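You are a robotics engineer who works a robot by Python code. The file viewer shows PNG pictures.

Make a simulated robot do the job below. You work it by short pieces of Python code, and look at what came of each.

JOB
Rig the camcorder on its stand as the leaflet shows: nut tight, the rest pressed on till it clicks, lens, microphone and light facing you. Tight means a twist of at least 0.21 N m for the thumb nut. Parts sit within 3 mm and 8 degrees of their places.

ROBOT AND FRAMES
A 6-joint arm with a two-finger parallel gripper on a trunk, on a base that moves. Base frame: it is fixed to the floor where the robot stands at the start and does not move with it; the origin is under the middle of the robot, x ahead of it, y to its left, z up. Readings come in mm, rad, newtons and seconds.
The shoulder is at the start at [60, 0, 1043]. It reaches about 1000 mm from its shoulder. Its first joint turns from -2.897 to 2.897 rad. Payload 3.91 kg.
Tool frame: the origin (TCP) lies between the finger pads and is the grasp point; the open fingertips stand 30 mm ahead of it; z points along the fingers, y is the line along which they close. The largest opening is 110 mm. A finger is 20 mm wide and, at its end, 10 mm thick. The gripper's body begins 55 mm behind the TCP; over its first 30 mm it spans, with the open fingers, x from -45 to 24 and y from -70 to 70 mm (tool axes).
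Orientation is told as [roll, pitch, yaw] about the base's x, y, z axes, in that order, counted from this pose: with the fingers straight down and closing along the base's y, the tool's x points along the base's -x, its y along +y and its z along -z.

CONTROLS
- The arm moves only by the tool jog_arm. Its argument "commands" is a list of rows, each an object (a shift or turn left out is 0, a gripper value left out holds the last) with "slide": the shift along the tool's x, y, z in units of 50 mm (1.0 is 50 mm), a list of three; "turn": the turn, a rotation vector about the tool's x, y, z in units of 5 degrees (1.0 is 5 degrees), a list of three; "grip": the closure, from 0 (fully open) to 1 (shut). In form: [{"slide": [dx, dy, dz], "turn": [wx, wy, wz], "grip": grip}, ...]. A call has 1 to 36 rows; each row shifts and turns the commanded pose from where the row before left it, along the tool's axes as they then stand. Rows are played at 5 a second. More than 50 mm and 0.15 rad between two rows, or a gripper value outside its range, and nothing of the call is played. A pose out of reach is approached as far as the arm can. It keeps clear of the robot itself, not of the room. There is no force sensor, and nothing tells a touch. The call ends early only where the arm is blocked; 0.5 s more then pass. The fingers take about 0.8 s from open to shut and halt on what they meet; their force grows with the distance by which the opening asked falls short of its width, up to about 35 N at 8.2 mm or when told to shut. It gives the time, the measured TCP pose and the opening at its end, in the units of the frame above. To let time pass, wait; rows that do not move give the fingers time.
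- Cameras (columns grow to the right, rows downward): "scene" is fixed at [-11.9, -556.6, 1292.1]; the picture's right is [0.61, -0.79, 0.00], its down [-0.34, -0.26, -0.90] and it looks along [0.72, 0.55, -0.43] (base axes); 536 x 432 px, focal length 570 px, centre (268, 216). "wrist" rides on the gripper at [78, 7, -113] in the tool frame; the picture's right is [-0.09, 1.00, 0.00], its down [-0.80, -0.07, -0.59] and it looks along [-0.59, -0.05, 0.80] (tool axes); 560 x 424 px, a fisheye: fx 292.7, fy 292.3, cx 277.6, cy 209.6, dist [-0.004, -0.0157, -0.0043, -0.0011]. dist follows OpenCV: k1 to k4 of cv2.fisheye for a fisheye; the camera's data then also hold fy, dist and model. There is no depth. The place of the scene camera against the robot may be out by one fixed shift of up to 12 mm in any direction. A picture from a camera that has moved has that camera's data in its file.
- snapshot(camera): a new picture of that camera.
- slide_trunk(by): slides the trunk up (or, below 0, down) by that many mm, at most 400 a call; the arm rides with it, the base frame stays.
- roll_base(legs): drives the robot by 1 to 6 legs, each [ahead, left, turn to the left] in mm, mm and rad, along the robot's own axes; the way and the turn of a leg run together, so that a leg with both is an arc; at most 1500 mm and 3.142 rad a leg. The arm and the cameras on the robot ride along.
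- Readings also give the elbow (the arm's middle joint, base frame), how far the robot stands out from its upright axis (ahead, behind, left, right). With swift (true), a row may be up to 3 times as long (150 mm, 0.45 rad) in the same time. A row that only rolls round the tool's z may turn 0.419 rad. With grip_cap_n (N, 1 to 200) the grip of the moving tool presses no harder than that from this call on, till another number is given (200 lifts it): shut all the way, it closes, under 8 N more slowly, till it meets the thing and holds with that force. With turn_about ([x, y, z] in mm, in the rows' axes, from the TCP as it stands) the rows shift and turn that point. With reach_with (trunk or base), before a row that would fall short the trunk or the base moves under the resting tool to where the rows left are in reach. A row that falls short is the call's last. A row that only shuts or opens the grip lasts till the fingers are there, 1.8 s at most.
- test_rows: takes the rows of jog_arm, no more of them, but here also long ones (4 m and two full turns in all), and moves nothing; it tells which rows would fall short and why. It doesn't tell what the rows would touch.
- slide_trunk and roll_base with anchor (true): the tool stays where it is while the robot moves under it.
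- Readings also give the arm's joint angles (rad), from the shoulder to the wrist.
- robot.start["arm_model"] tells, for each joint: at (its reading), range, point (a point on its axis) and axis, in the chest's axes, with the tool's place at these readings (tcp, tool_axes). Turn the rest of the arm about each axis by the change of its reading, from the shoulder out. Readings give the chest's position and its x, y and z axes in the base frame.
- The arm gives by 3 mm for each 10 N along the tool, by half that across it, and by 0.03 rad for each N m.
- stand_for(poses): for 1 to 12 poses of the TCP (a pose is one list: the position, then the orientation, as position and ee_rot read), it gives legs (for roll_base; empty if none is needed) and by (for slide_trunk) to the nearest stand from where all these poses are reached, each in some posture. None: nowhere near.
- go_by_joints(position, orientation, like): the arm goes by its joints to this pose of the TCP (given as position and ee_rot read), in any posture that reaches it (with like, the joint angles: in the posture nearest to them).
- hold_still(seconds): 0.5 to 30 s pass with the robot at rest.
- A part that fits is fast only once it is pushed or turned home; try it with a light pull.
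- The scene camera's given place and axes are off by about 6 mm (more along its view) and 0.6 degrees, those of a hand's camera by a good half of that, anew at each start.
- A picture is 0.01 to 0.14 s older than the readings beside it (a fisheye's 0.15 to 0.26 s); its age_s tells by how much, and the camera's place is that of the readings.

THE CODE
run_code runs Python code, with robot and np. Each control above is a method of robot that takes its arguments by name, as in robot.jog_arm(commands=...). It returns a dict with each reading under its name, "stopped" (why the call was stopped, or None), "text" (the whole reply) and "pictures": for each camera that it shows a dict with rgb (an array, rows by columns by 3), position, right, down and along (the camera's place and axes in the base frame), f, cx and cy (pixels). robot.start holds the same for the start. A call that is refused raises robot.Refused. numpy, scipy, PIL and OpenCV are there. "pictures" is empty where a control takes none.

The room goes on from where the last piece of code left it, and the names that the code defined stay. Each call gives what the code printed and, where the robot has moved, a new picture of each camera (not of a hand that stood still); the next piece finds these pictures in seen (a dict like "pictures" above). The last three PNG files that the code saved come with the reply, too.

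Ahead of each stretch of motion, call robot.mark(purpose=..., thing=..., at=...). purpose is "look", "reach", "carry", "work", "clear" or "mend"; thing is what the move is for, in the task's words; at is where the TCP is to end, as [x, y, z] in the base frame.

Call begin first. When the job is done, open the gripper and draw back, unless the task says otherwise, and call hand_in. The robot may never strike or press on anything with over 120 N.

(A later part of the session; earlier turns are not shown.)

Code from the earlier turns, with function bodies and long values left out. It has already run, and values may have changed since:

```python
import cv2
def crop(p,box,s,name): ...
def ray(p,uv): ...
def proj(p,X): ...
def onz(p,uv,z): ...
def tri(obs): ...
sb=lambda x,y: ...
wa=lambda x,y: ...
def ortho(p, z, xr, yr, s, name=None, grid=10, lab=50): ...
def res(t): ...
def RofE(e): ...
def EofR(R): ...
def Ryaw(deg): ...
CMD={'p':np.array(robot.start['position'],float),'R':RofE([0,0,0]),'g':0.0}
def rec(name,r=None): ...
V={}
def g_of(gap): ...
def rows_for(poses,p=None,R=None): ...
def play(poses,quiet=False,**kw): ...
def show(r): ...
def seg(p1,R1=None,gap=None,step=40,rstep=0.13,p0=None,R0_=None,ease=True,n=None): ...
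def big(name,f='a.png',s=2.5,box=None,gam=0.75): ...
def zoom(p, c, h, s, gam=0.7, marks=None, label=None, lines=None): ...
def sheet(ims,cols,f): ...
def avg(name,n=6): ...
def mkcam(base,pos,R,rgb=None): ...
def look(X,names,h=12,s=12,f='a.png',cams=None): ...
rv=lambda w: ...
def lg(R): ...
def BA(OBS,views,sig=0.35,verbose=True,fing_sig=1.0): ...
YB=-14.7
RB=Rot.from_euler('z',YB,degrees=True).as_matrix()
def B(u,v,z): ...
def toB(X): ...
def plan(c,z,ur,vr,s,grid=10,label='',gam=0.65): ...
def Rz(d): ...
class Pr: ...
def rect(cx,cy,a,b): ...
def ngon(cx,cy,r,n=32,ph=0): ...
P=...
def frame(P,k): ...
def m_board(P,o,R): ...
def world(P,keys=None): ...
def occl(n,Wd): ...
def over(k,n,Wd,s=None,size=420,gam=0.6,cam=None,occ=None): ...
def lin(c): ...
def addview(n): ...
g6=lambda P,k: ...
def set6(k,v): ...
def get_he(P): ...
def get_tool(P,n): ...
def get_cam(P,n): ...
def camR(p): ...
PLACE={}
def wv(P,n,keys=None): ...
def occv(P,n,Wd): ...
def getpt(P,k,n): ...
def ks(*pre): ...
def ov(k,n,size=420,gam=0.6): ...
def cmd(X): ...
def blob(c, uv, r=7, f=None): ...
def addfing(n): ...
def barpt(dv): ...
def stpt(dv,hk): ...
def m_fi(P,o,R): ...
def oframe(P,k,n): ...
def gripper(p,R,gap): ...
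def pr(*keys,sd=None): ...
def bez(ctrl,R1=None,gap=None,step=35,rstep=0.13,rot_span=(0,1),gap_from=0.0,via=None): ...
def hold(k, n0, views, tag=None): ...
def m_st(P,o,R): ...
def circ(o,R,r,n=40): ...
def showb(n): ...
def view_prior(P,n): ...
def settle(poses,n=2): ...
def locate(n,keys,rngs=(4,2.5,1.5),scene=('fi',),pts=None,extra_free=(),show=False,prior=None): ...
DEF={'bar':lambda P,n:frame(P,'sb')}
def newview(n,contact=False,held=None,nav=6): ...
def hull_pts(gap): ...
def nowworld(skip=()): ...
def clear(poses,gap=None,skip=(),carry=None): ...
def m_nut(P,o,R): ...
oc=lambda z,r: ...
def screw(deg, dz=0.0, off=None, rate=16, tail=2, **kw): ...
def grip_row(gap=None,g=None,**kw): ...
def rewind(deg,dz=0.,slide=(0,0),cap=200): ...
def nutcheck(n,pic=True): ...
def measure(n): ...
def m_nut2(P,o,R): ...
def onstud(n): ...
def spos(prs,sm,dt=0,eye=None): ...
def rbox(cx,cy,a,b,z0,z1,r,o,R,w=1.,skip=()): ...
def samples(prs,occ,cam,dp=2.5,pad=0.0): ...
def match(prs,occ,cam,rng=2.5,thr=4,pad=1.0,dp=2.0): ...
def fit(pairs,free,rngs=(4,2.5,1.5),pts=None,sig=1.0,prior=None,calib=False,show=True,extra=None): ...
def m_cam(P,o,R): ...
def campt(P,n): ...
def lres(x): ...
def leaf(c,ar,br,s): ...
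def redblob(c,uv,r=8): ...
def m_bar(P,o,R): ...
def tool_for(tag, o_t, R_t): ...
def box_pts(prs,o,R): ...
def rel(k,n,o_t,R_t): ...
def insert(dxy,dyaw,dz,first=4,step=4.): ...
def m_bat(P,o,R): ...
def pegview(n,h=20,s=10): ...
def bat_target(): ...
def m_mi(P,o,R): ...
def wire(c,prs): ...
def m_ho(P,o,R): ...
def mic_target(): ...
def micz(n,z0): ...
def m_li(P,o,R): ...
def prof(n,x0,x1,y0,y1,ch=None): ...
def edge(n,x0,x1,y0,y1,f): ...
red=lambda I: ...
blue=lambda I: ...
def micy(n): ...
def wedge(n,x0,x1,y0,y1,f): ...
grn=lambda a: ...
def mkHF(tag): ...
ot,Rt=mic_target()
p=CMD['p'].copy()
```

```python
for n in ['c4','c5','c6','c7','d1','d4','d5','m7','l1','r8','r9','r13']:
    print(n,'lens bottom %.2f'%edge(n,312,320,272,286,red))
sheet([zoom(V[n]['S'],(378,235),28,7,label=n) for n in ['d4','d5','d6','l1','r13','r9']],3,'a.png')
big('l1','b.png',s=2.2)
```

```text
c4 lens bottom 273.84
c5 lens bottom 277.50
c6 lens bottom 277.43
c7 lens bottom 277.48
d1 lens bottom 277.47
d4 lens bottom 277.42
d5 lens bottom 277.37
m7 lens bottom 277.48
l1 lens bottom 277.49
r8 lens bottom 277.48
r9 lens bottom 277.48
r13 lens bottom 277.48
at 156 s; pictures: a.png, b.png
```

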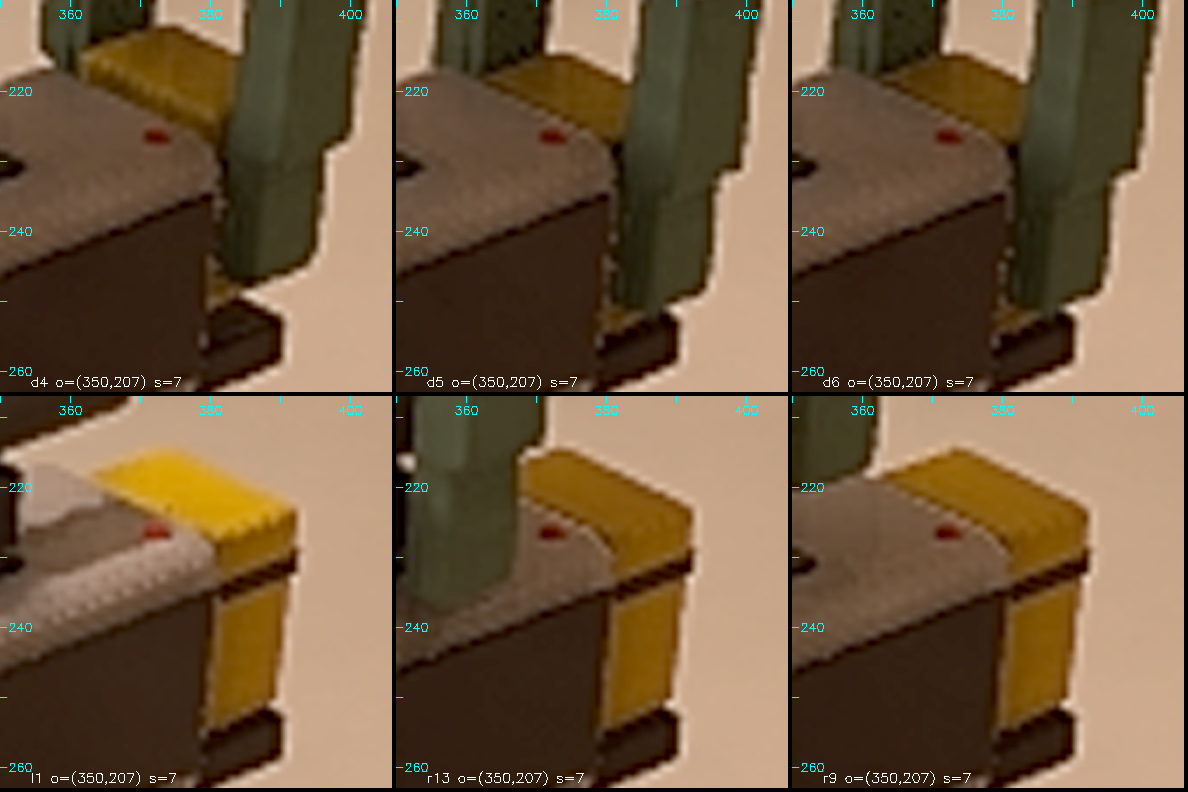

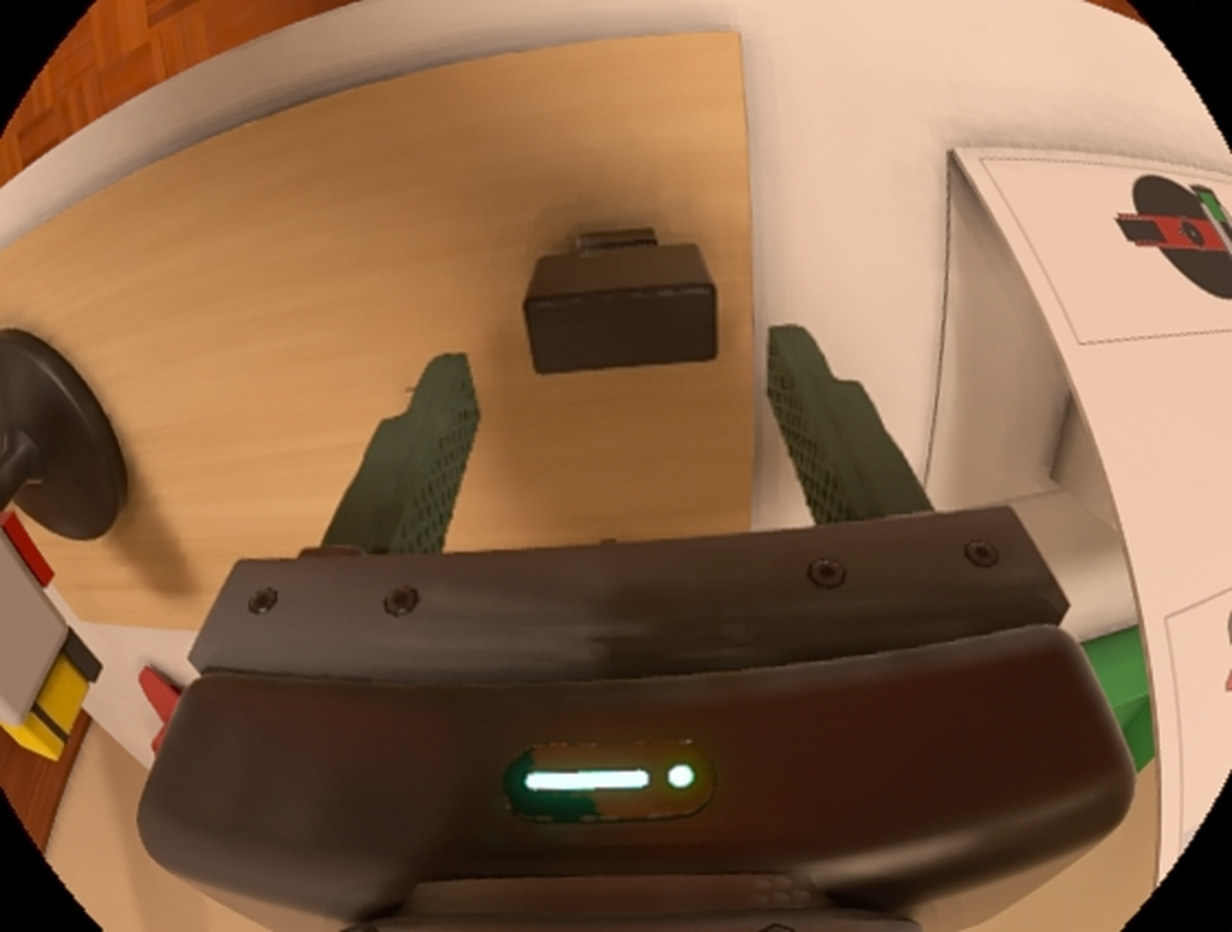

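```python
blu=lambda a:a[...,2]
for n in ['d4','d5','d6','l1','r9','r13']: print(n,'battery top %.2f'%edge(n,376,380,208,221,blu))
P['smi_z']=970.1;P['smi_v']=76.0
CO=RB@np.array([-1.3,-0.95,1.7])
oL,RL=frame(P,'li');print(toB(oL),{k:round(float(v),2) for k,v in P.items() if k.startswith(('lf_','pn_'))})
tgt=oL.copy();tgt[2]=823.5
Rg=Ryaw(YB+P['li_yaw']) if abs(YB)>1 else Ryaw(np.degrees(YB)+P['li_yaw'])
print(YB,np.degrees(EofR(Rg)))
p0=CMD['p']
path=bez([p0+[0,0,125],cmd(B(-20,200,1090)),cmd(B(-31,352,1060)),cmd(tgt+[0,0,110]),cmd(tgt)],Rg,gap=74,step=38,rot_span=(0.2,0.7),gap_from=0.1)
for q in path: print(toB(q[0]+CO),q[2])
clear(path)
print(robot.test_rows(commands=rows_for(path))['text'])
```

```text
d4 battery top 212.22
d5 battery top 216.34
d6 battery top 216.33
l1 battery top 216.51
r9 battery top 216.40
r13 battery top 216.36
[-31.12 350.05 830.92] {'lf_a': 27.27, 'lf_b': 27.06, 'lf_h': 16.75, 'lf_u': 0.01, 'lf_r': 0.8, 'pn_t': 1.0, 'pn_b': 48.0, 'pn_z0': -38.0, 'pn_z1': -4.0}
-14.7 [  0.     0.   -15.46]
[ -9.06  76.22 990.03] None
[  -9.32   79.15 1007.48] 0.32727272727272727
[ -10.04   87.5  1028.11] 0.32727272727272727
[ -11.5   104.66 1047.76] 0.32727272727272727
[ -13.67  130.71 1061.29] 0.32727272727272727
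[ -16.26  162.27 1066.78] 0.32727272727272727
[ -19.    196.24 1064.75] 0.32727272727272727
[ -21.74  230.46 1055.84] 0.32727272727272727
[ -24.3   263.   1040.35] 0.32727272727272727
[ -26.55  291.77 1018.63] 0.32727272727272727
[-28.35 314.83 991.76] 0.32727272727272727
[-29.62 331.15 961.79] 0.32727272727272727
[-30.4  341.24 931.23] 0.32727272727272727
[-30.83 346.63 902.16] 0.32727272727272727
[-31.03 349.05 875.98] 0.32727272727272727
[-31.1  349.88 853.66] 0.32727272727272727
[-31.12 350.05 835.94] 0.32727272727272727
[-31.12 350.05 823.5 ] 0.32727272727272727
clearance {'bd': (23.3, 18), 'bar': (59.0, 1), 'st': (62.0, 1), 'cam': (10.2, 1), 'nut': (53.3, 1), 'bat': (41.8, 1), 'li': (11.8, 16), 'mi': (11.3, 1)}
every row is in reach
at 156 s; pictures: scene, wrist
```

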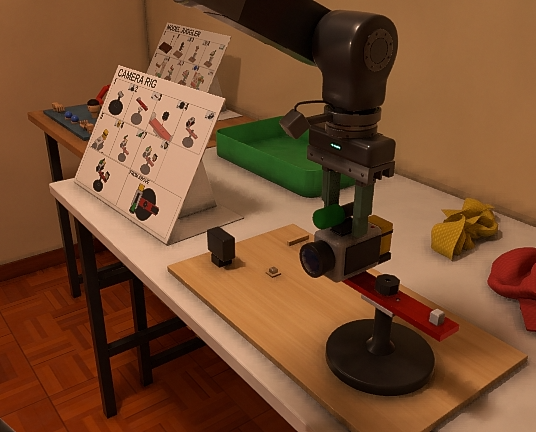

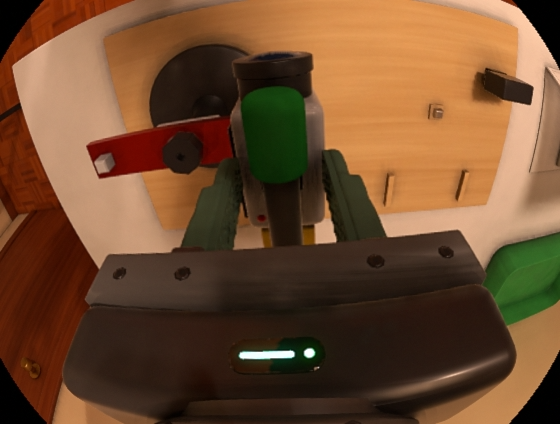

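```python
robot.mark(purpose='reach',thing='light',at=[float(x) for x in tgt])
r=play(settle(path))
newview('l2')
sd=locate('l2',['bd','st','li','cam','bar'],scene=('fi',))
p,R=get_tool(P,'l2');oL,RL=frame(P,'li');print('light top in tool frame',R.T@(oL-p),'yaw diff',np.degrees(EofR(R)[2])-YB-P['li_yaw'])
micy('l2')
big('l2','a.png',s=2.2)
sheet([ov('li','l2'),ov('li','S:l2')],2,'b.png')
```

```text
t 160.8 pos [643.3, 49.2, 823.8] rpy [ -0.23   0.23 -15.24] gap 74.0 err [-1.02 -0.18  2.  ] mrad [-2.8   4.92  3.91] q7 0.463
l2 tool(B) [-31.32 351.01 823.15] minus cmd [-1.5   0.01  1.35] mrad [-0.52  4.45  2.17]
light top in tool frame [-0.18 -0.96 -7.77] yaw diff 0.12426606801140228
l2 foam top 208.55 barrel end top 200.97  (1.2 mm high: 207.82, 200.15; pressed: 208.61, 201.03)
at 161 s; pictures: scene, wrist, a.png, b.png
```

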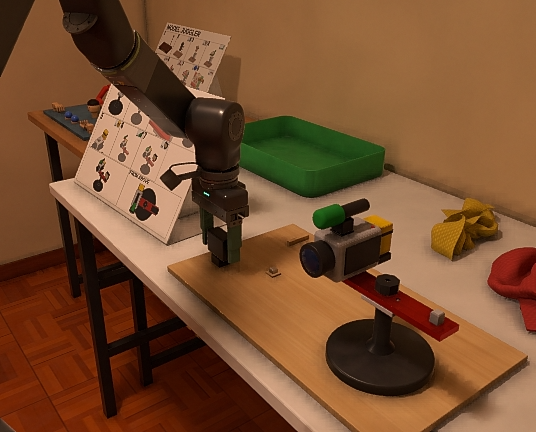

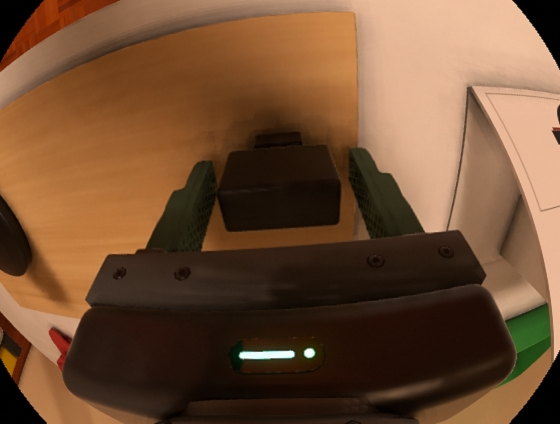

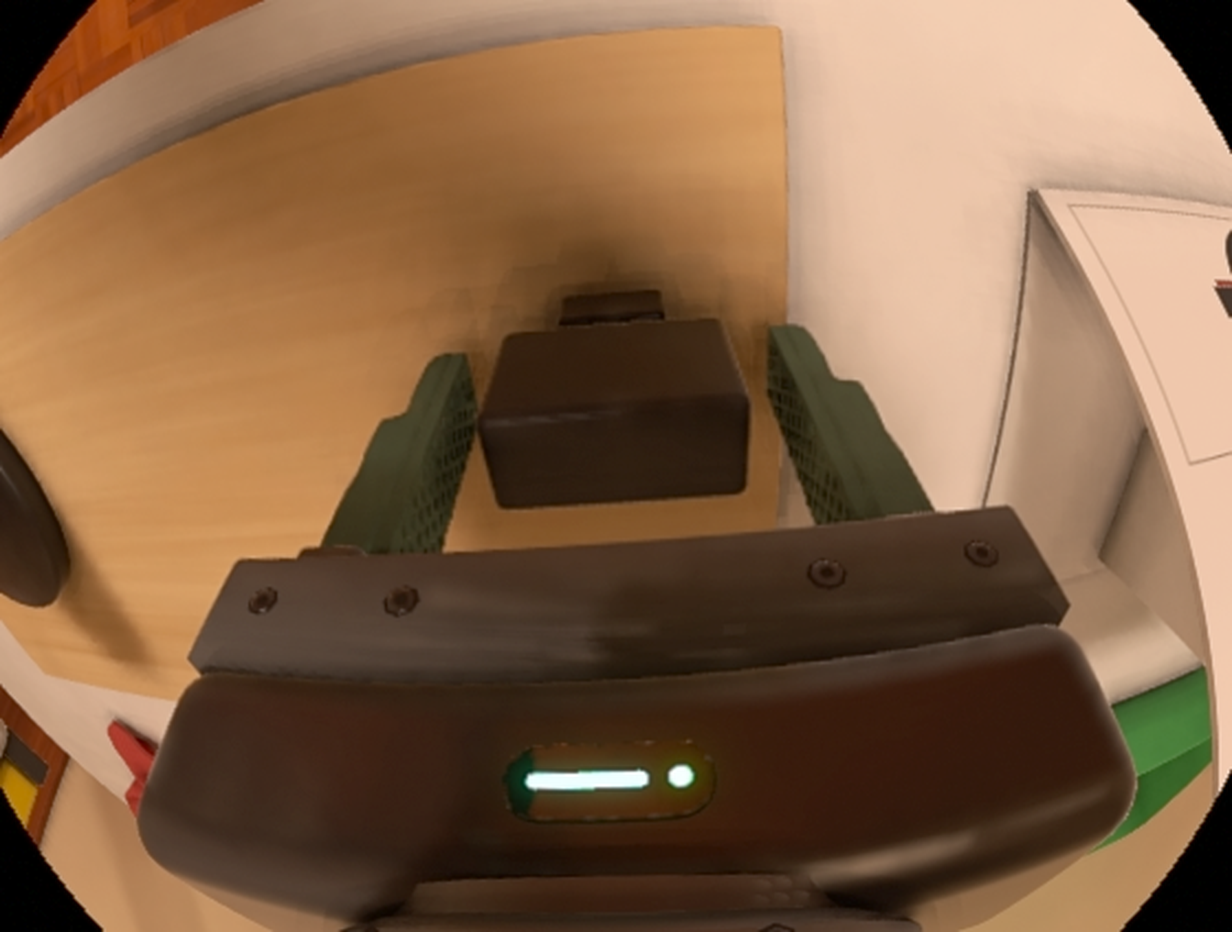

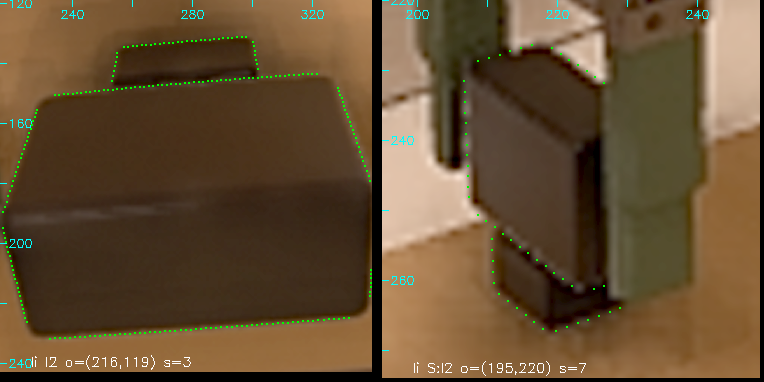

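```python
p=CMD['p']+RB@np.array([0.2,-0.7,0])
r=play([(p,CMD['R'],0.4),(p,CMD['R'],1.0)])
newview('l3',contact=True)
hold('li','l2',['l3'],tag='hli')
P['hli_y']=0.0
sd=locate('l3',['bd','st','li'],scene=('fi','li'),extra_free=['hli_x','hli_y','hli_z','hli_c','li_a','li_b','li_h','li_r'],show=True)
sheet([ov('li','l3'),ov('li','S:l3')],2,'a.png')
o,R=frame(P,'sb');oT=o+R@[0,P['lp_v'],59.0];RT=R@Rz(180)
pT,RtT=tool_for('hli',oT,RT);print(toB(pT),np.degrees(EofR(RtT)))
```

```text
t 162.1 pos [642.2, 47.3, 824.2] rpy [ -0.23   0.34 -15.24] gap 55.2 err [-2.14 -1.36  2.4 ] mrad [-2.27  6.84  3.91] q7 0.457
vl3_x=0.49(0.18) vl3_y=0.79(0.20) vl3_z=-0.97(0.37) vl3_a=2.54(0.98) vl3_b=-1.27(1.33) vl3_c=-0.31(1.12) hli_x=-0.22(0.42) hli_y=0.22(0.26) hli_z=-7.16(1.15) hli_c=-5.97(6.17) li_a=27.81(2.85) li_b=57.12(1.55) li_h=42.67(1.32) li_r=5.55(3.83)
l3 tool(B) [-31.07 349.34 823.23] minus cmd [-1.45 -0.96  1.43] mrad [-1.15  5.46  3.6 ]
[ -0.27 -80.1  931.56] [  0.     0.   165.05]
at 162 s; pictures: scene, wrist, a.png
```

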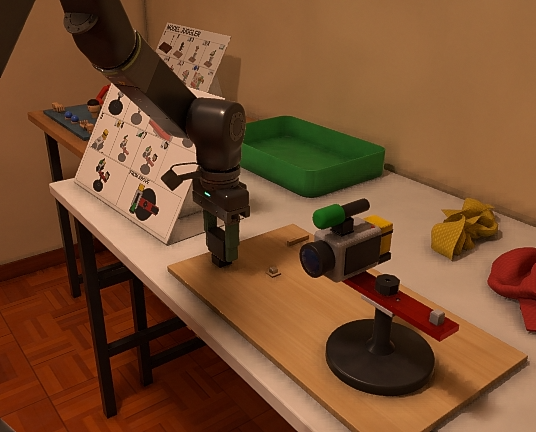

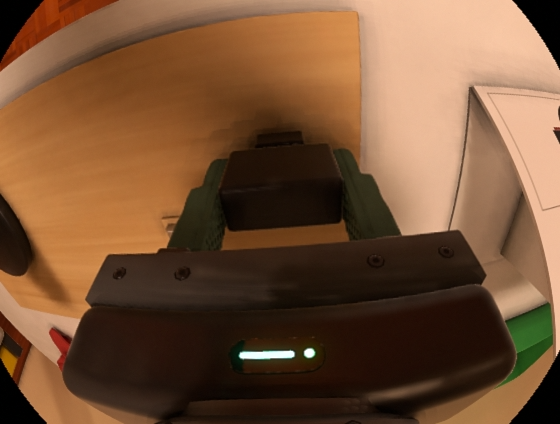

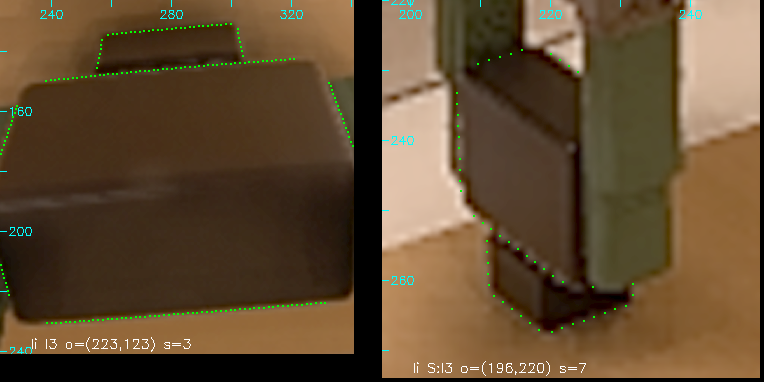

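```python
P.update(li_a=25.56,li_b=55.38,li_h=43.08,li_r=3.24,hli_z=-7.7,hli_c=0.,hli_y=0.)
sd=locate('l3',['bd','st','li'],scene=('fi','li'),extra_free=['hli_x','hli_y'],show=True)
oT=o+R@[0,P['lp_v'],59.0];pT,RtT=tool_for('hli',oT,RT);print(toB(pT),np.degrees(EofR(RtT)))
CO=RB@np.array([-0.6,-1.0,1.6])
hov=pT+[0,0,22]
yaw0=np.degrees(EofR(CMD['R'])[2]);yawT=np.degrees(EofR(RtT)[2])-360;print(yaw0,yawT)
p0=CMD['p']
path=bez([p0+[0,0,190],cmd(B(-28,260,1120)),cmd(B(-10,40,1135)),cmd(hov+[0,0,150]+RB@[0,-8,0]),cmd(hov+[0,0,75]),cmd(hov)],RtT,step=38,rstep=0.14,rot_span=(0.1,0.9),via=yawT-yaw0)
print(len(path))
for q in path: print(toB(q[0]+CO),'%.1f'%np.degrees(EofR(q[1])[2]))
carry=np.array([[x,y,z] for x in (-14,0,14) for y in (-28,-14,0,14,28) for z in (-8,10,35)]+[[x,y,53] for x in (-14,0,14) for y in (-14,0,14)],float)
clear(path,gap=55,skip=('li',),carry=carry)
print(robot.test_rows(commands=rows_for(path))['text'])
```

```text
vl3_x=0.49(0.17) vl3_y=0.80(0.20) vl3_z=-1.00(0.32) vl3_a=2.51(0.96) vl3_b=-1.32(1.33) vl3_c=-0.30(1.11) hli_x=0.30(0.11) hli_y=0.41(0.24)
l3 tool(B) [-31.08 349.35 823.2 ] minus cmd [-1.45 -0.96  1.4 ] mrad [-1.17  5.4   3.61]
[ -0.79 -79.91 931.01] [  0.     0.   165.39]
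-15.46409698358324 -194.60638127267342
34
[-30.22 349.23 831.56] -15.5
[-30.21 348.93 841.88] -15.5
[-30.19 348.25 854.21] -15.5
[-30.15 346.96 868.41] -17.9
[-30.07 344.84 884.28] -22.5
[-29.94 341.58 901.62] -27.6
[-29.74 336.86 920.15] -33.1
[-29.43 330.31 939.55] -39.1
[-29.   321.61 959.42] -45.5
[-28.41 310.46 979.28] -52.2
[-27.64 296.69 998.59] -59.2
[ -26.68  280.32 1016.84] -66.4
[ -25.54  261.52 1033.6 ] -73.9
[ -24.21  240.57 1048.53] -81.5
[ -22.73  217.87 1061.45] -89.3
[ -21.12  193.79 1072.27] -97.1
[ -19.41  168.74 1080.96] -105.0
[ -17.62  143.06 1087.55] -112.9
[ -15.77  117.07 1092.06] -120.8
[ -13.9    91.08 1094.49] -128.6
[ -12.02   65.39 1094.83] -136.2
[ -10.17   40.3  1093.03] -143.7
[  -8.36   16.17 1088.95] -150.9
[  -6.64   -6.58 1082.42] -157.9
[  -5.05  -27.34 1073.23] -164.6
[  -3.66  -45.34 1061.23] -171.0
[  -2.53  -59.61 1046.64] -176.9
[  -1.73  -69.55 1030.36] 177.5
[  -1.23  -75.46 1013.77] 172.4
[ -0.96 -78.4  998.04] 167.9
[ -0.84 -79.59 983.84] 165.4
[ -0.8  -79.92 971.49] 165.4
[ -0.79 -79.93 961.17] 165.4
[ -0.79 -79.91 953.01] 165.4
clearance {'bd': (2.9, 1), 'bar': (6.6, 34), 'st': (37.4, 34), 'cam': (70.3, 25), 'nut': (24.7, 34), 'bat': (73.4, 34), 'mi': (62.3, 20)}
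every row is in reach
at 162 s; pictures: scene, wrist
```

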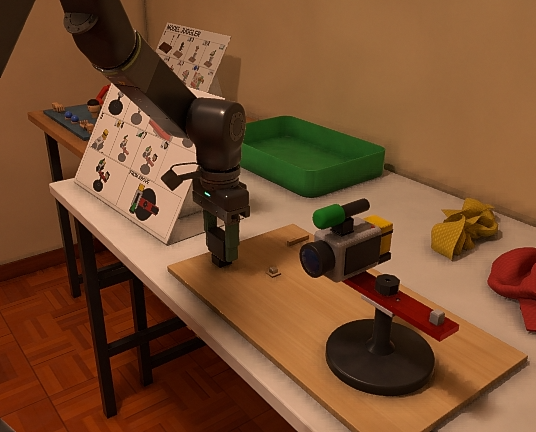

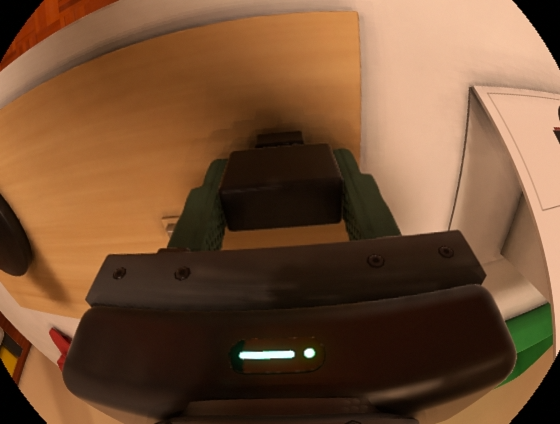

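```python
path=bez([p0+[0,0,185],cmd(B(-28,255,1090)),cmd(B(-10,40,1105)),cmd(hov+[0,0,135]+RB@[0,-8,0]),cmd(hov+[0,0,70]),cmd(hov)],RtT,step=38,rstep=0.143,rot_span=(0.1,0.9),via=yawT-yaw0)
print(len(path));clear(path,gap=55,skip=('li',),carry=carry)
t=robot.test_rows(commands=rows_for(path))['text'];print(t)
assert 'every row is in reach' in t and len(path)<=34
robot.mark(purpose='carry',thing='light',at=[float(x) for x in pT])
r=play(settle(path))
newview('l4',held={'li':'hli'})
big('l4','a.png',s=2.2)
sheet([ov('li','l4'),ov('li','S:l4'),ov('bar','l4'),ov('bar','S:l4')],2,'b.png')
```

```text
33
clearance {'bd': (2.9, 1), 'bar': (6.6, 33), 'st': (37.4, 33), 'cam': (56.2, 18), 'nut': (24.7, 33), 'bat': (69.9, 25), 'mi': (41.1, 20)}
every row is in reach
t 169.8 pos [562.4, -374.9, 952.5] rpy [ -0.06  -0.06 165.58] gap 55.2 err [-1.5  -0.92  1.09] mrad [1.22 0.72 3.34] q7 2.861
at 170 s; pictures: scene, wrist, a.png, b.png
```

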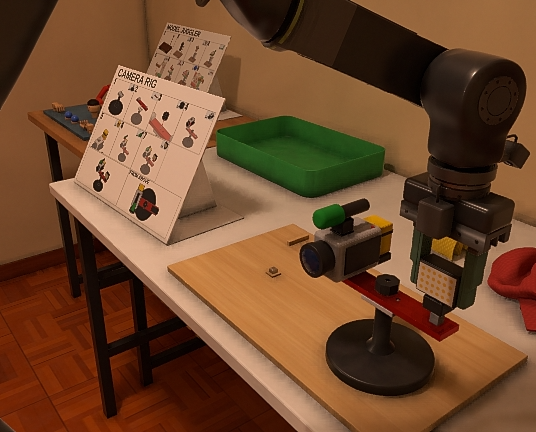

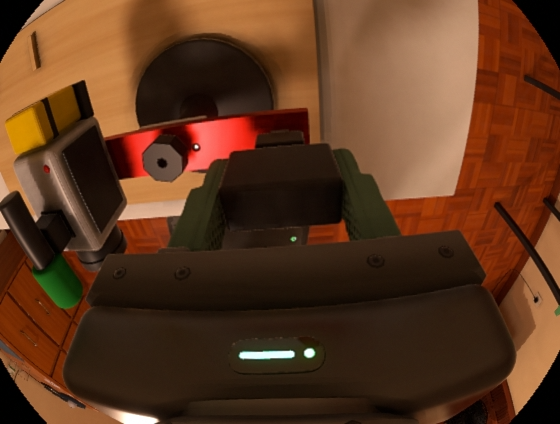

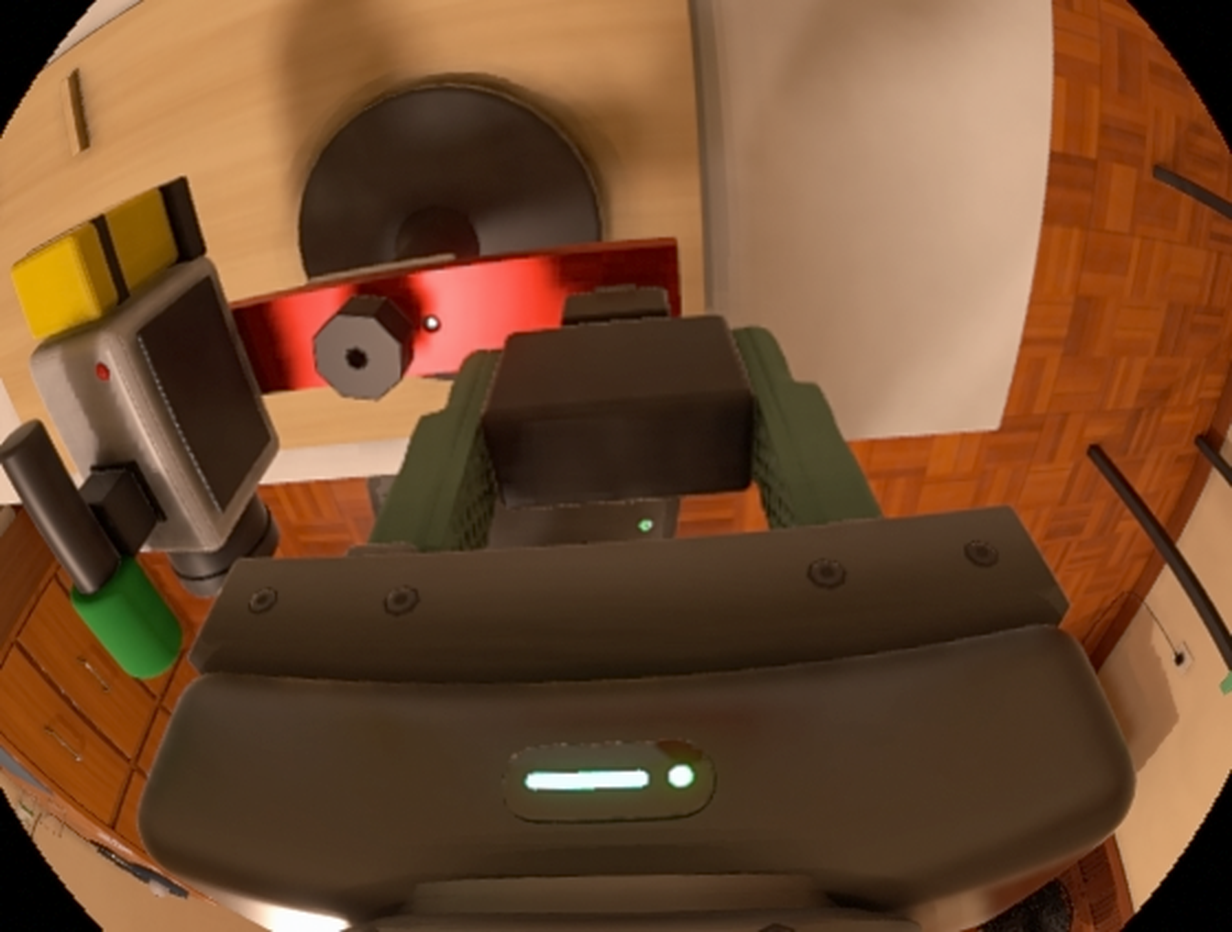

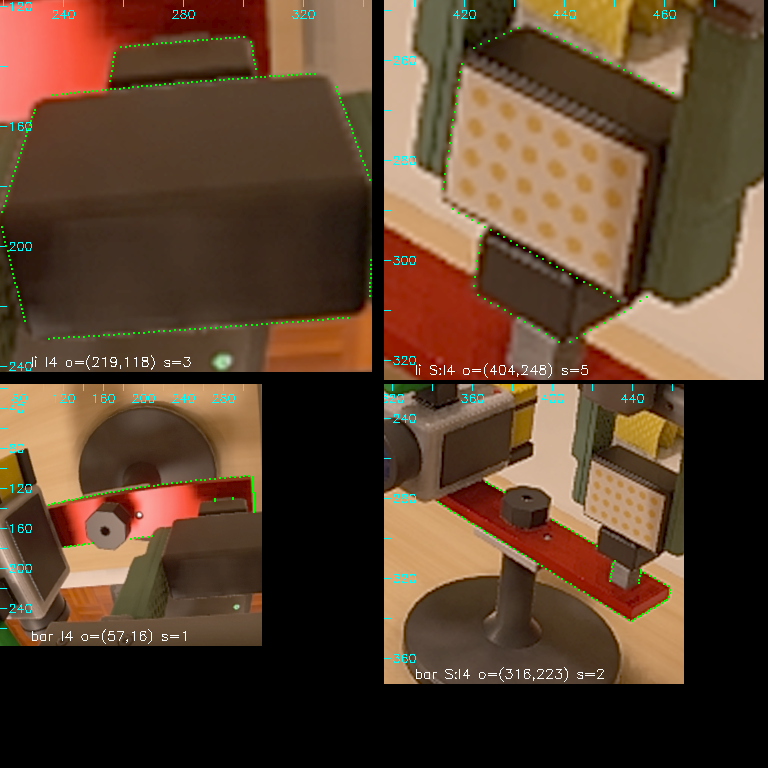

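```python
Psave=dict(P)
sd=locate('l4',['bd','st','bar','nut','cam','bat','mi'],scene=('fi',))
rel('li','l4',oT,RT)
pairs=[(k,'l4') for k in ['bd','st','bar','nut','cam','bat','li']]+[(k,'S:l4') for k in ['fi','li']]+[(k,'l3') for k in ['bd','st','li']]+[(k,'S:l3') for k in ['fi','li']]+[(k,'l2') for k in ['bd','st','li']]+[(k,'S:l2') for k in ['fi','li']]+[(k,'l1') for k in ['bd','st','li']]+[('li','S:l1'),('fi','S:l1')]
fr=ks('vl4')+ks('vl3')+ks('vl2')+ks('vl1')+ks('hli')+['li_u','li_v','li_z','li_yaw','li_a','li_b','li_h','lf_a','lf_b','lf_h','lf_u']
sd=fit(pairs,fr,rngs=(2.5,1.5,1.2),show=False,prior={'li_b':(55.2,0.3),'hli_a':(0,6),'hli_b':(0,6),'hli_c':(P['hli_c'],6)})
print(' '.join(f'{k}={P[k]:.2f}({sd[k]:.2f})' for k in fr[24:]))
p,R=get_tool(P,'l4');print('tool',toB(p),(p-V['l4']['cp'])@RB)
rel('li','l4',oT,RT)
ol,Rl=oframe(P,'li','l4');print('foot bottom',toB(ol+Rl@[P['lf_u'],0,-P['li_h']-P['lf_h']]),'peg',toB(oT))
sheet([ov('li','l4'),ov('li','S:l4'),zoom(V['l4']['S'],(434,310),22,9),zoom(V['l4']['W'],(280,135),35,6)],2,'a.png')
```

```text
l4 tool(B) [ -1.06 -80.79 952.43] minus cmd [-0.87 -1.89  1.02] mrad [-0.63  1.71 -0.31]
li minus target (B): pos [-0.26 -0.88 21.42] deg [-0.07  0.35 -0.02]
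hli_x=0.34(0.17) hli_y=0.20(0.18) hli_z=-7.42(0.23) hli_a=1.98(4.21) hli_b=-0.11(4.82) hli_c=-4.44(4.14) li_u=-31.28(0.20) li_v=349.97(0.15) li_z=830.68(0.32) li_yaw=-1.04(0.29) li_a=25.90(0.26) li_b=55.38(0.15) li_h=41.56(0.40) lf_a=27.52(0.58) lf_b=26.98(0.39) lf_h=17.60(0.42) lf_u=0.22(0.25)
tool [ -1.07 -80.77 952.33] [-0.88 -1.87  0.92]
li minus target (B): pos [-0.23 -0.65 21.04] deg [0.04 0.38 0.23]
foot bottom [ -1.32 -80.93 900.59] peg [ -0.48 -80.32 938.71]
at 170 s; pictures: a.png
```

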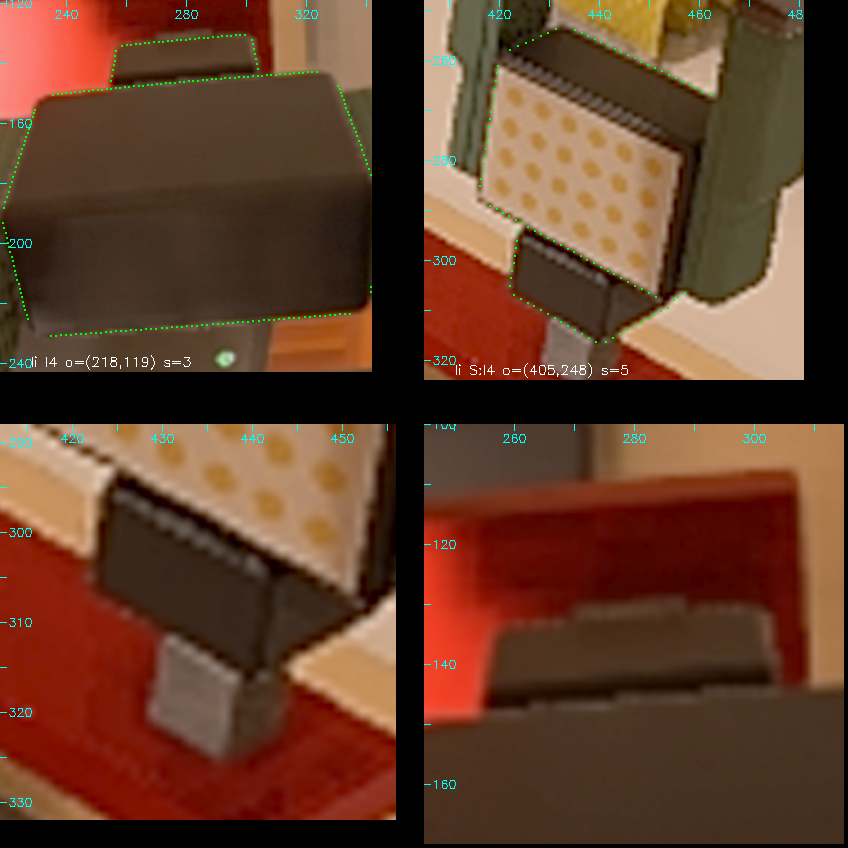

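```python
robot.mark(purpose='carry',thing='light',at=[float(x) for x in B(-0.7,-80.2,933.5)])
R1=rv(RB@np.array([0,np.radians(-0.25),0]))@Rz(-0.1)@CMD['R']
p0=CMD['p'].copy();dl=RB@np.array([0.4,0.15,0]);p1=p0+dl+[0,0,-4];p2=p0+dl+[0,0,-19.2]
r=play(settle([(p1,R1,None)]+seg(p2,R1,p0=p1,R0_=R1,step=4,ease=False)))
newview('l5',contact=True,held={'li':'hli'})
sd=locate('l5',['bd','st','bar','nut','cam','bat','li'],scene=('fi','li'))
rel('li','l5',oT,RT)
ol,Rl=oframe(P,'li','l5');print('foot bottom',toB(ol+Rl@[P['lf_u'],0,-P['li_h']-P['lf_h']]),'peg',toB(oT))
sheet([ov('li','l5'),ov('li','S:l5'),zoom(V['l5']['S'],(434,315),22,9),zoom(V['l5']['W'],(280,135),35,6)],2,'a.png')
```

```text
t 171.3 pos [563.7, -375.4, 936.3] rpy [  0.06   0.06 165.58] gap 55.2 err [-0.62 -1.47  4.09] mrad [-0.12  3.51  5.08] q7 2.862
l5 tool(B) [ -0.22 -80.55 936.94] minus cmd [-0.44 -1.79  4.72] mrad [-2.78  3.16  2.06]
li minus target (B): pos [ 0.6  -0.41  5.65] deg [-0.08  0.19  0.27]
foot bottom [ -0.31 -80.82 885.2 ] peg [ -0.48 -80.32 938.71]
at 171 s; pictures: scene, wrist, a.png
```

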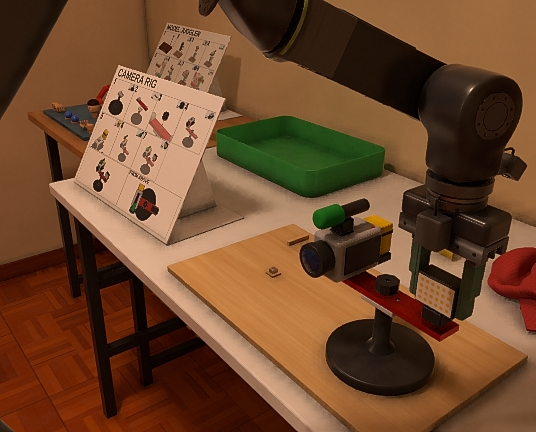

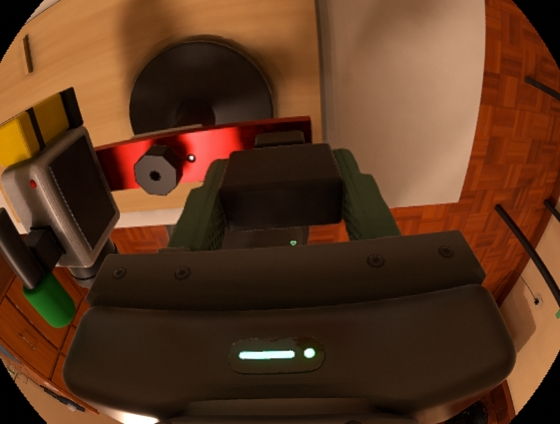

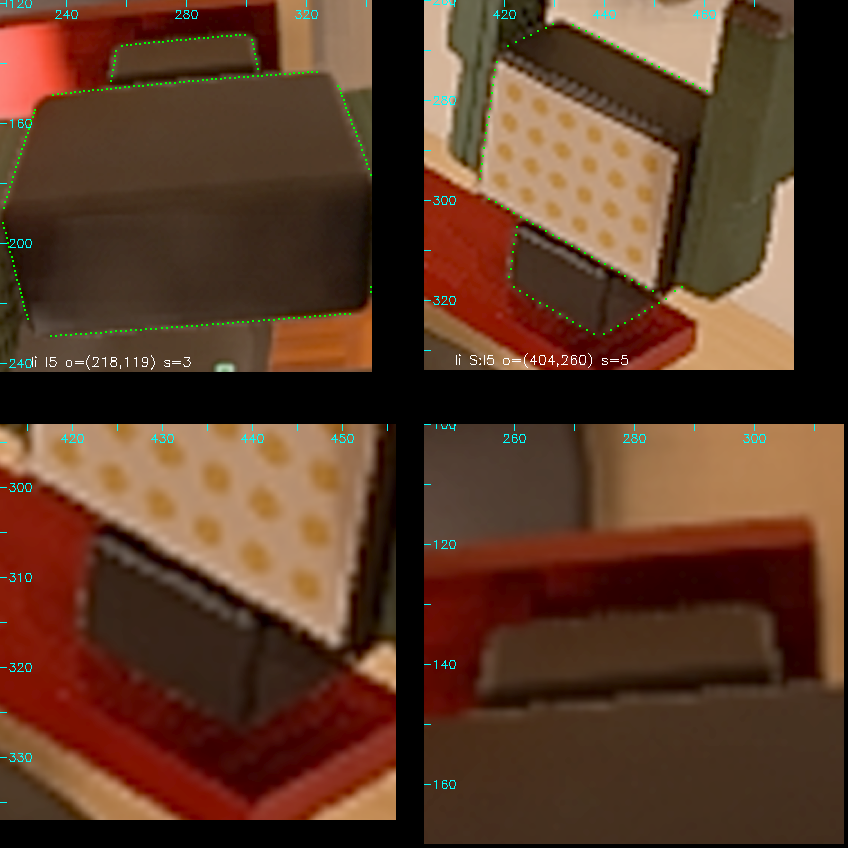

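```python
robot.mark(purpose='work',thing='light',at=[float(x) for x in B(-0.4,-80.4,932.8)])
p=CMD['p']+RB@np.array([-0.1,0.2,0]);p[2]=923.6
r=play(settle(seg(p,step=3,ease=False)))
newview('l6',contact=True,held={'li':'hli'})
sd=locate('l6',['bd','st','bar','nut','cam','bat','li'],scene=('fi','li'))
rel('li','l6',oT,RT)
ol,Rl=oframe(P,'li','l6');print('foot bottom',toB(ol+Rl@[P['lf_u'],0,-P['li_h']-P['lf_h']]),'peg',toB(oT))
for n in ['r13','l5','l6']:
    print(n,'lens bottom %.2f'%edge(n,312,320,272,286,red),'bar end %.2f'%edge(n,438,442,335,346,lambda a:a[...,1]), 'base front %.2f'%edge(n,375,390,388,400,red))
sheet([ov('li','l6'),ov('li','S:l6'),zoom(V['l6']['S'],(434,315),22,9),zoom(V['l6']['W'],(280,135),35,6)],2,'a.png')
```

```text
t 172.4 pos [563.0, -374.8, 932.2] rpy [  0.11   0.23 165.53] gap 55.2 err [-1.28 -1.09  8.6 ] mrad [-1.84  0.86  4.07] q7 2.859
l6 tool(B) [ -0.49 -80.68 932.36] minus cmd [-0.6  -2.12  8.76] mrad [-1.39 -1.02  1.88]
li minus target (B): pos [ 0.3  -0.55  1.07] deg [ 0.   -0.05  0.26]
foot bottom [ -0.36 -80.87 880.62] peg [ -0.48 -80.32 938.71]
r13 lens bottom 277.48 bar end 340.92 base front 396.04
l5 lens bottom 277.48 bar end 341.11 base front 396.06
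l6 lens bottom 277.48 bar end 341.12 base front 396.05
at 172 s; pictures: scene, wrist, a.png
```

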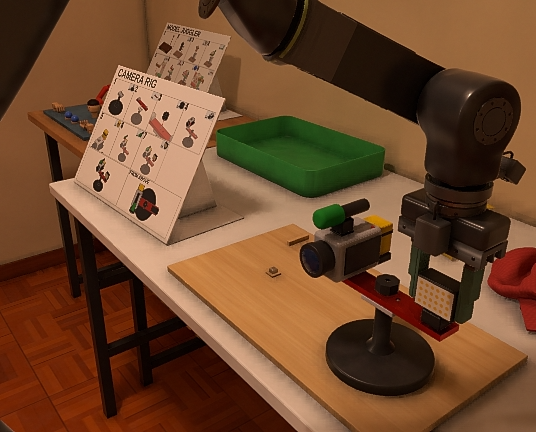

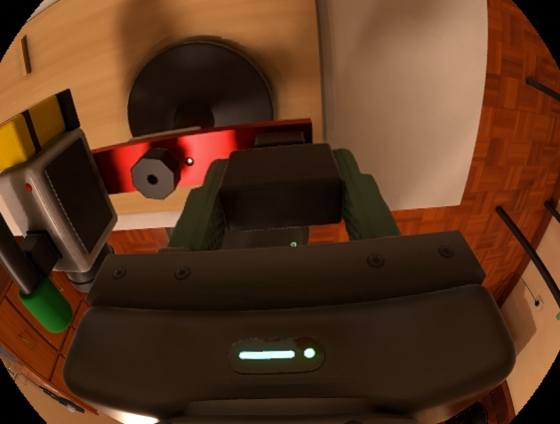

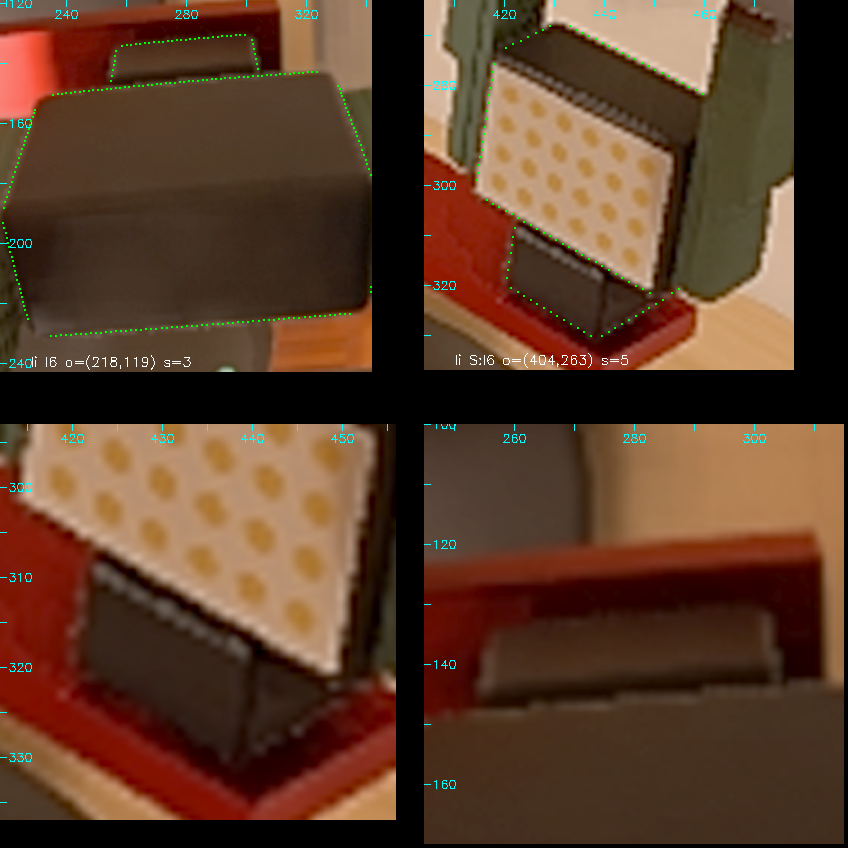

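```python
robot.mark(purpose='work',thing='light',at=[float(x) for x in B(-0.5,-80.6,932.4)])
p=CMD['p'].copy();p[2]=932.15
r=play(settle(seg(p,n=3),n=3))
newview('l7',contact=True,held={'li':'hli'})
sd=locate('l7',['bd','st','bar','nut','cam','bat','li'],scene=('fi','li'))
def lishift(n,ref='l6'):
    a=V[ref]['S']['rgb'][272:325,412:455].astype(np.float32)[...,1];b=V[n]['S']['rgb'][272:325,412:455].astype(np.float32)[...,1]
    m=np.zeros(a.shape,np.uint8);cv2.fillPoly(m,[np.array([[6,5],[40,22],[37,49],[3,29]])],255)
    W_=np.eye(2,3,dtype=np.float32)
    cc,W_=cv2.findTransformECC(a,b,W_,cv2.MOTION_TRANSLATION,(3,100,1e-5),m,1)
    print(n,'LED face shift against the pressed picture: right %.2f px, down %.2f px (0.7 px per mm), match %.3f'%(W_[0,2],W_[1,2],cc))
lishift('l7')
```

```text
t 173.7 pos [563.2, -375.0, 932.3] rpy [  0.11   0.11 165.47] gap 55.2 err [-1.08 -1.29  0.15] mrad [-1.34  2.79  3.08] q7 2.859
l7 tool(B) [ -0.25 -80.76 932.52] minus cmd [-0.36 -2.2   0.37] mrad [-0.02  2.91  1.75]
l7 LED face shift against the pressed picture: right 0.17 px, down -0.08 px (0.7 px per mm), match 0.910
at 174 s; pictures: scene, wrist
```

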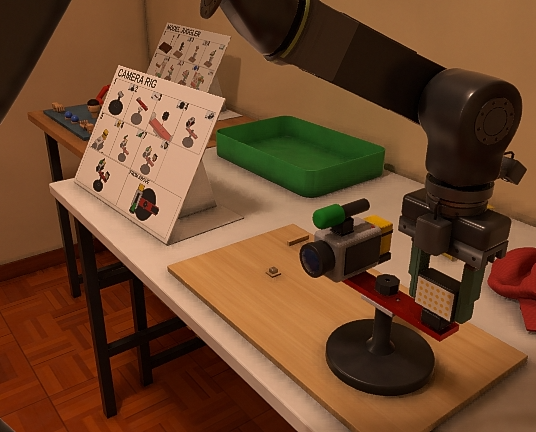

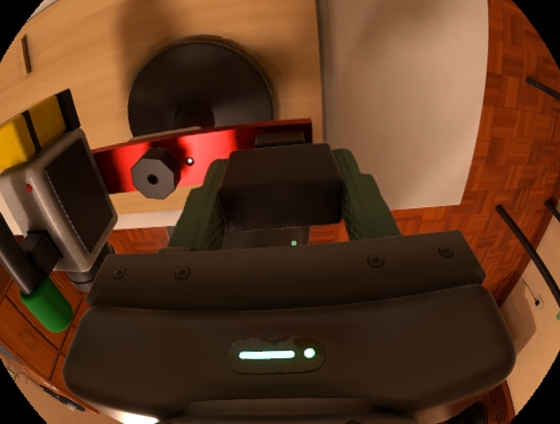

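```python
robot.mark(purpose='clear',thing='light',at=[float(x) for x in B(-0.5,-80.6,931.8)])
p=CMD['p'].copy();p[2]=930.6
r=play([(p,CMD['R'],None),(p,CMD['R'],g_of(78)),(p,CMD['R'],None)])
newview('l8')
lishift('l8');lishift('l5');micy('l8')
sheet([zoom(V[n]['S'],(440,300),40,6,label=n) for n in ['l6','l8']],2,'a.png')
```

```text
t 174.8 pos [565.3, -375.5, 930.4] rpy [  0.     0.   165.47] gap 78.3 err [ 1.02 -1.79 -0.2 ] mrad [1.1  4.22 3.08] q7 2.859
l8 LED face shift against the pressed picture: right 0.20 px, down -0.04 px (0.7 px per mm), match 0.905
Traceback (most recent call last):
  File "code111", line 5, in <module>
    lishift('l8');lishift('l5');micy('l8')
                  ~~~~~~~^^^^^^
  File "code110", line 10, in lishift
    cc,W_=cv2.findTransformECC(a,b,W_,cv2.MOTION_TRANSLATION,(3,100,1e-5),m,1)
          ~~~~~~~~~~~~~~~~~~~~^^^^^^^^^^^^^^^^^^^^^^^^^^^^^^^^^^^^^^^^^^^^^^^^
cv2.error: OpenCV(4.12.0) /io/opencv/modules/video/src/ecc.cpp:589: error: (-7:Iterations do not converge) The algorithm stopped before its convergence. The correlation is going to be minimized. Images may be uncorrelated or non-overlapped in function 'findTransformECC'
at 175 s; pictures: scene, wrist
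```

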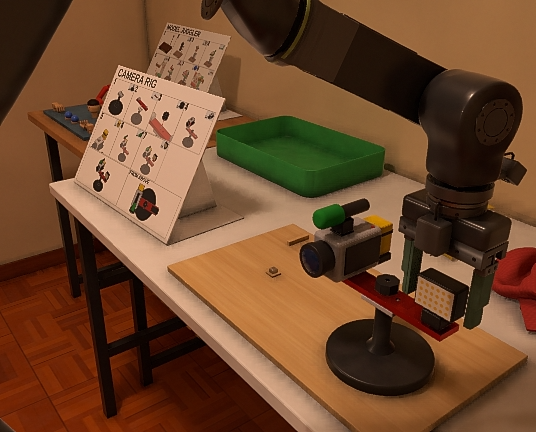

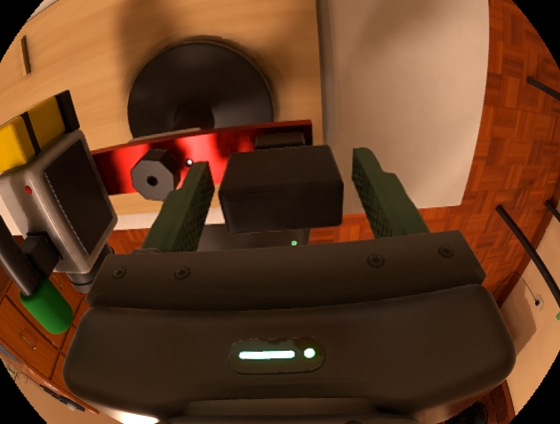

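```python
for k,v in zip(['sli_u','sli_v','sli_z','sli_yaw'],[-0.3,-80.8,939.8,180.]): P[k]=v
DEF['li']=lambda P,n=None:frame(P,'sli')
print(DEF)
```

```text
{'bar': <function <lambda> at 0x7f189c8716c0>, 'nut': <function <lambda> at 0x7f189c896480>, 'cam': <function <lambda> at 0x7f189c859120>, 'bat': <function <lambda> at 0x7f189cb0f420>, 'mi': <function <lambda> at 0x7f189c895120>, 'li': <function <lambda> at 0x7f189c894ea0>}
at 175 s; pictures: none, as the robot has not moved
```

```python
PLACE['li','l8']=DEF['li']
sd=locate('l8',['bd','st','bar','nut','cam','bat','li'],scene=('fi','li'),extra_free=['sli_u','sli_v','sli_z','sli_yaw'],show=True)
micy('l8')
p0=CMD['p']
out=bez([p0+[0,0,90],p0+[0,0,130]+RB@[-15,-10,0],p0+[0,0,150]+RB@[-70,-40,0]],gap=110,step=40,gap_from=0.3)
for q in out: print(toB(q[0]+CO),q[2])
clear(out)
print(robot.test_rows(commands=rows_for(out))['text'])
sheet([ov('li','l8'),ov('li','S:l8')],2,'a.png')
```

```text
vl8_x=-1.54(0.11) vl8_y=-0.32(0.10) vl8_z=0.92(0.11) vl8_a=-0.66(0.80) vl8_b=-1.33(0.96) vl8_c=-1.97(0.79) sli_u=-0.01(0.13) sli_v=-80.75(0.12) sli_z=940.08(0.15) sli_yaw=179.95(0.45)
l8 tool(B) [  0.15 -80.73 931.32] minus cmd [ 0.03 -2.17  0.72] mrad [-0.31  2.91  1.11]
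l8 foam top 208.54 barrel end top 200.98  (1.2 mm high: 207.82, 200.15; pressed: 208.61, 201.03)
[ -0.66 -79.67 948.21] None
[ -1.98 -80.51 974.75] None
[  -6.54  -83.34 1007.23] 0.0
[ -17.86  -90.06 1039.57] 0.0
[ -37.12 -101.08 1063.65] 0.0
[ -57.32 -112.34 1076.65] 0.0
[ -70.49 -119.56 1082.2 ] 0.0
clearance {'bd': (137.2, 1), 'bar': (27.7, 1), 'st': (27.0, 1), 'cam': (57.3, 3), 'nut': (13.5, 1), 'bat': (66.2, 1), 'li': (13.4, 1), 'mi': (75.1, 1)}
every row is in reach
at 175 s; pictures: scene, wrist, a.png
```

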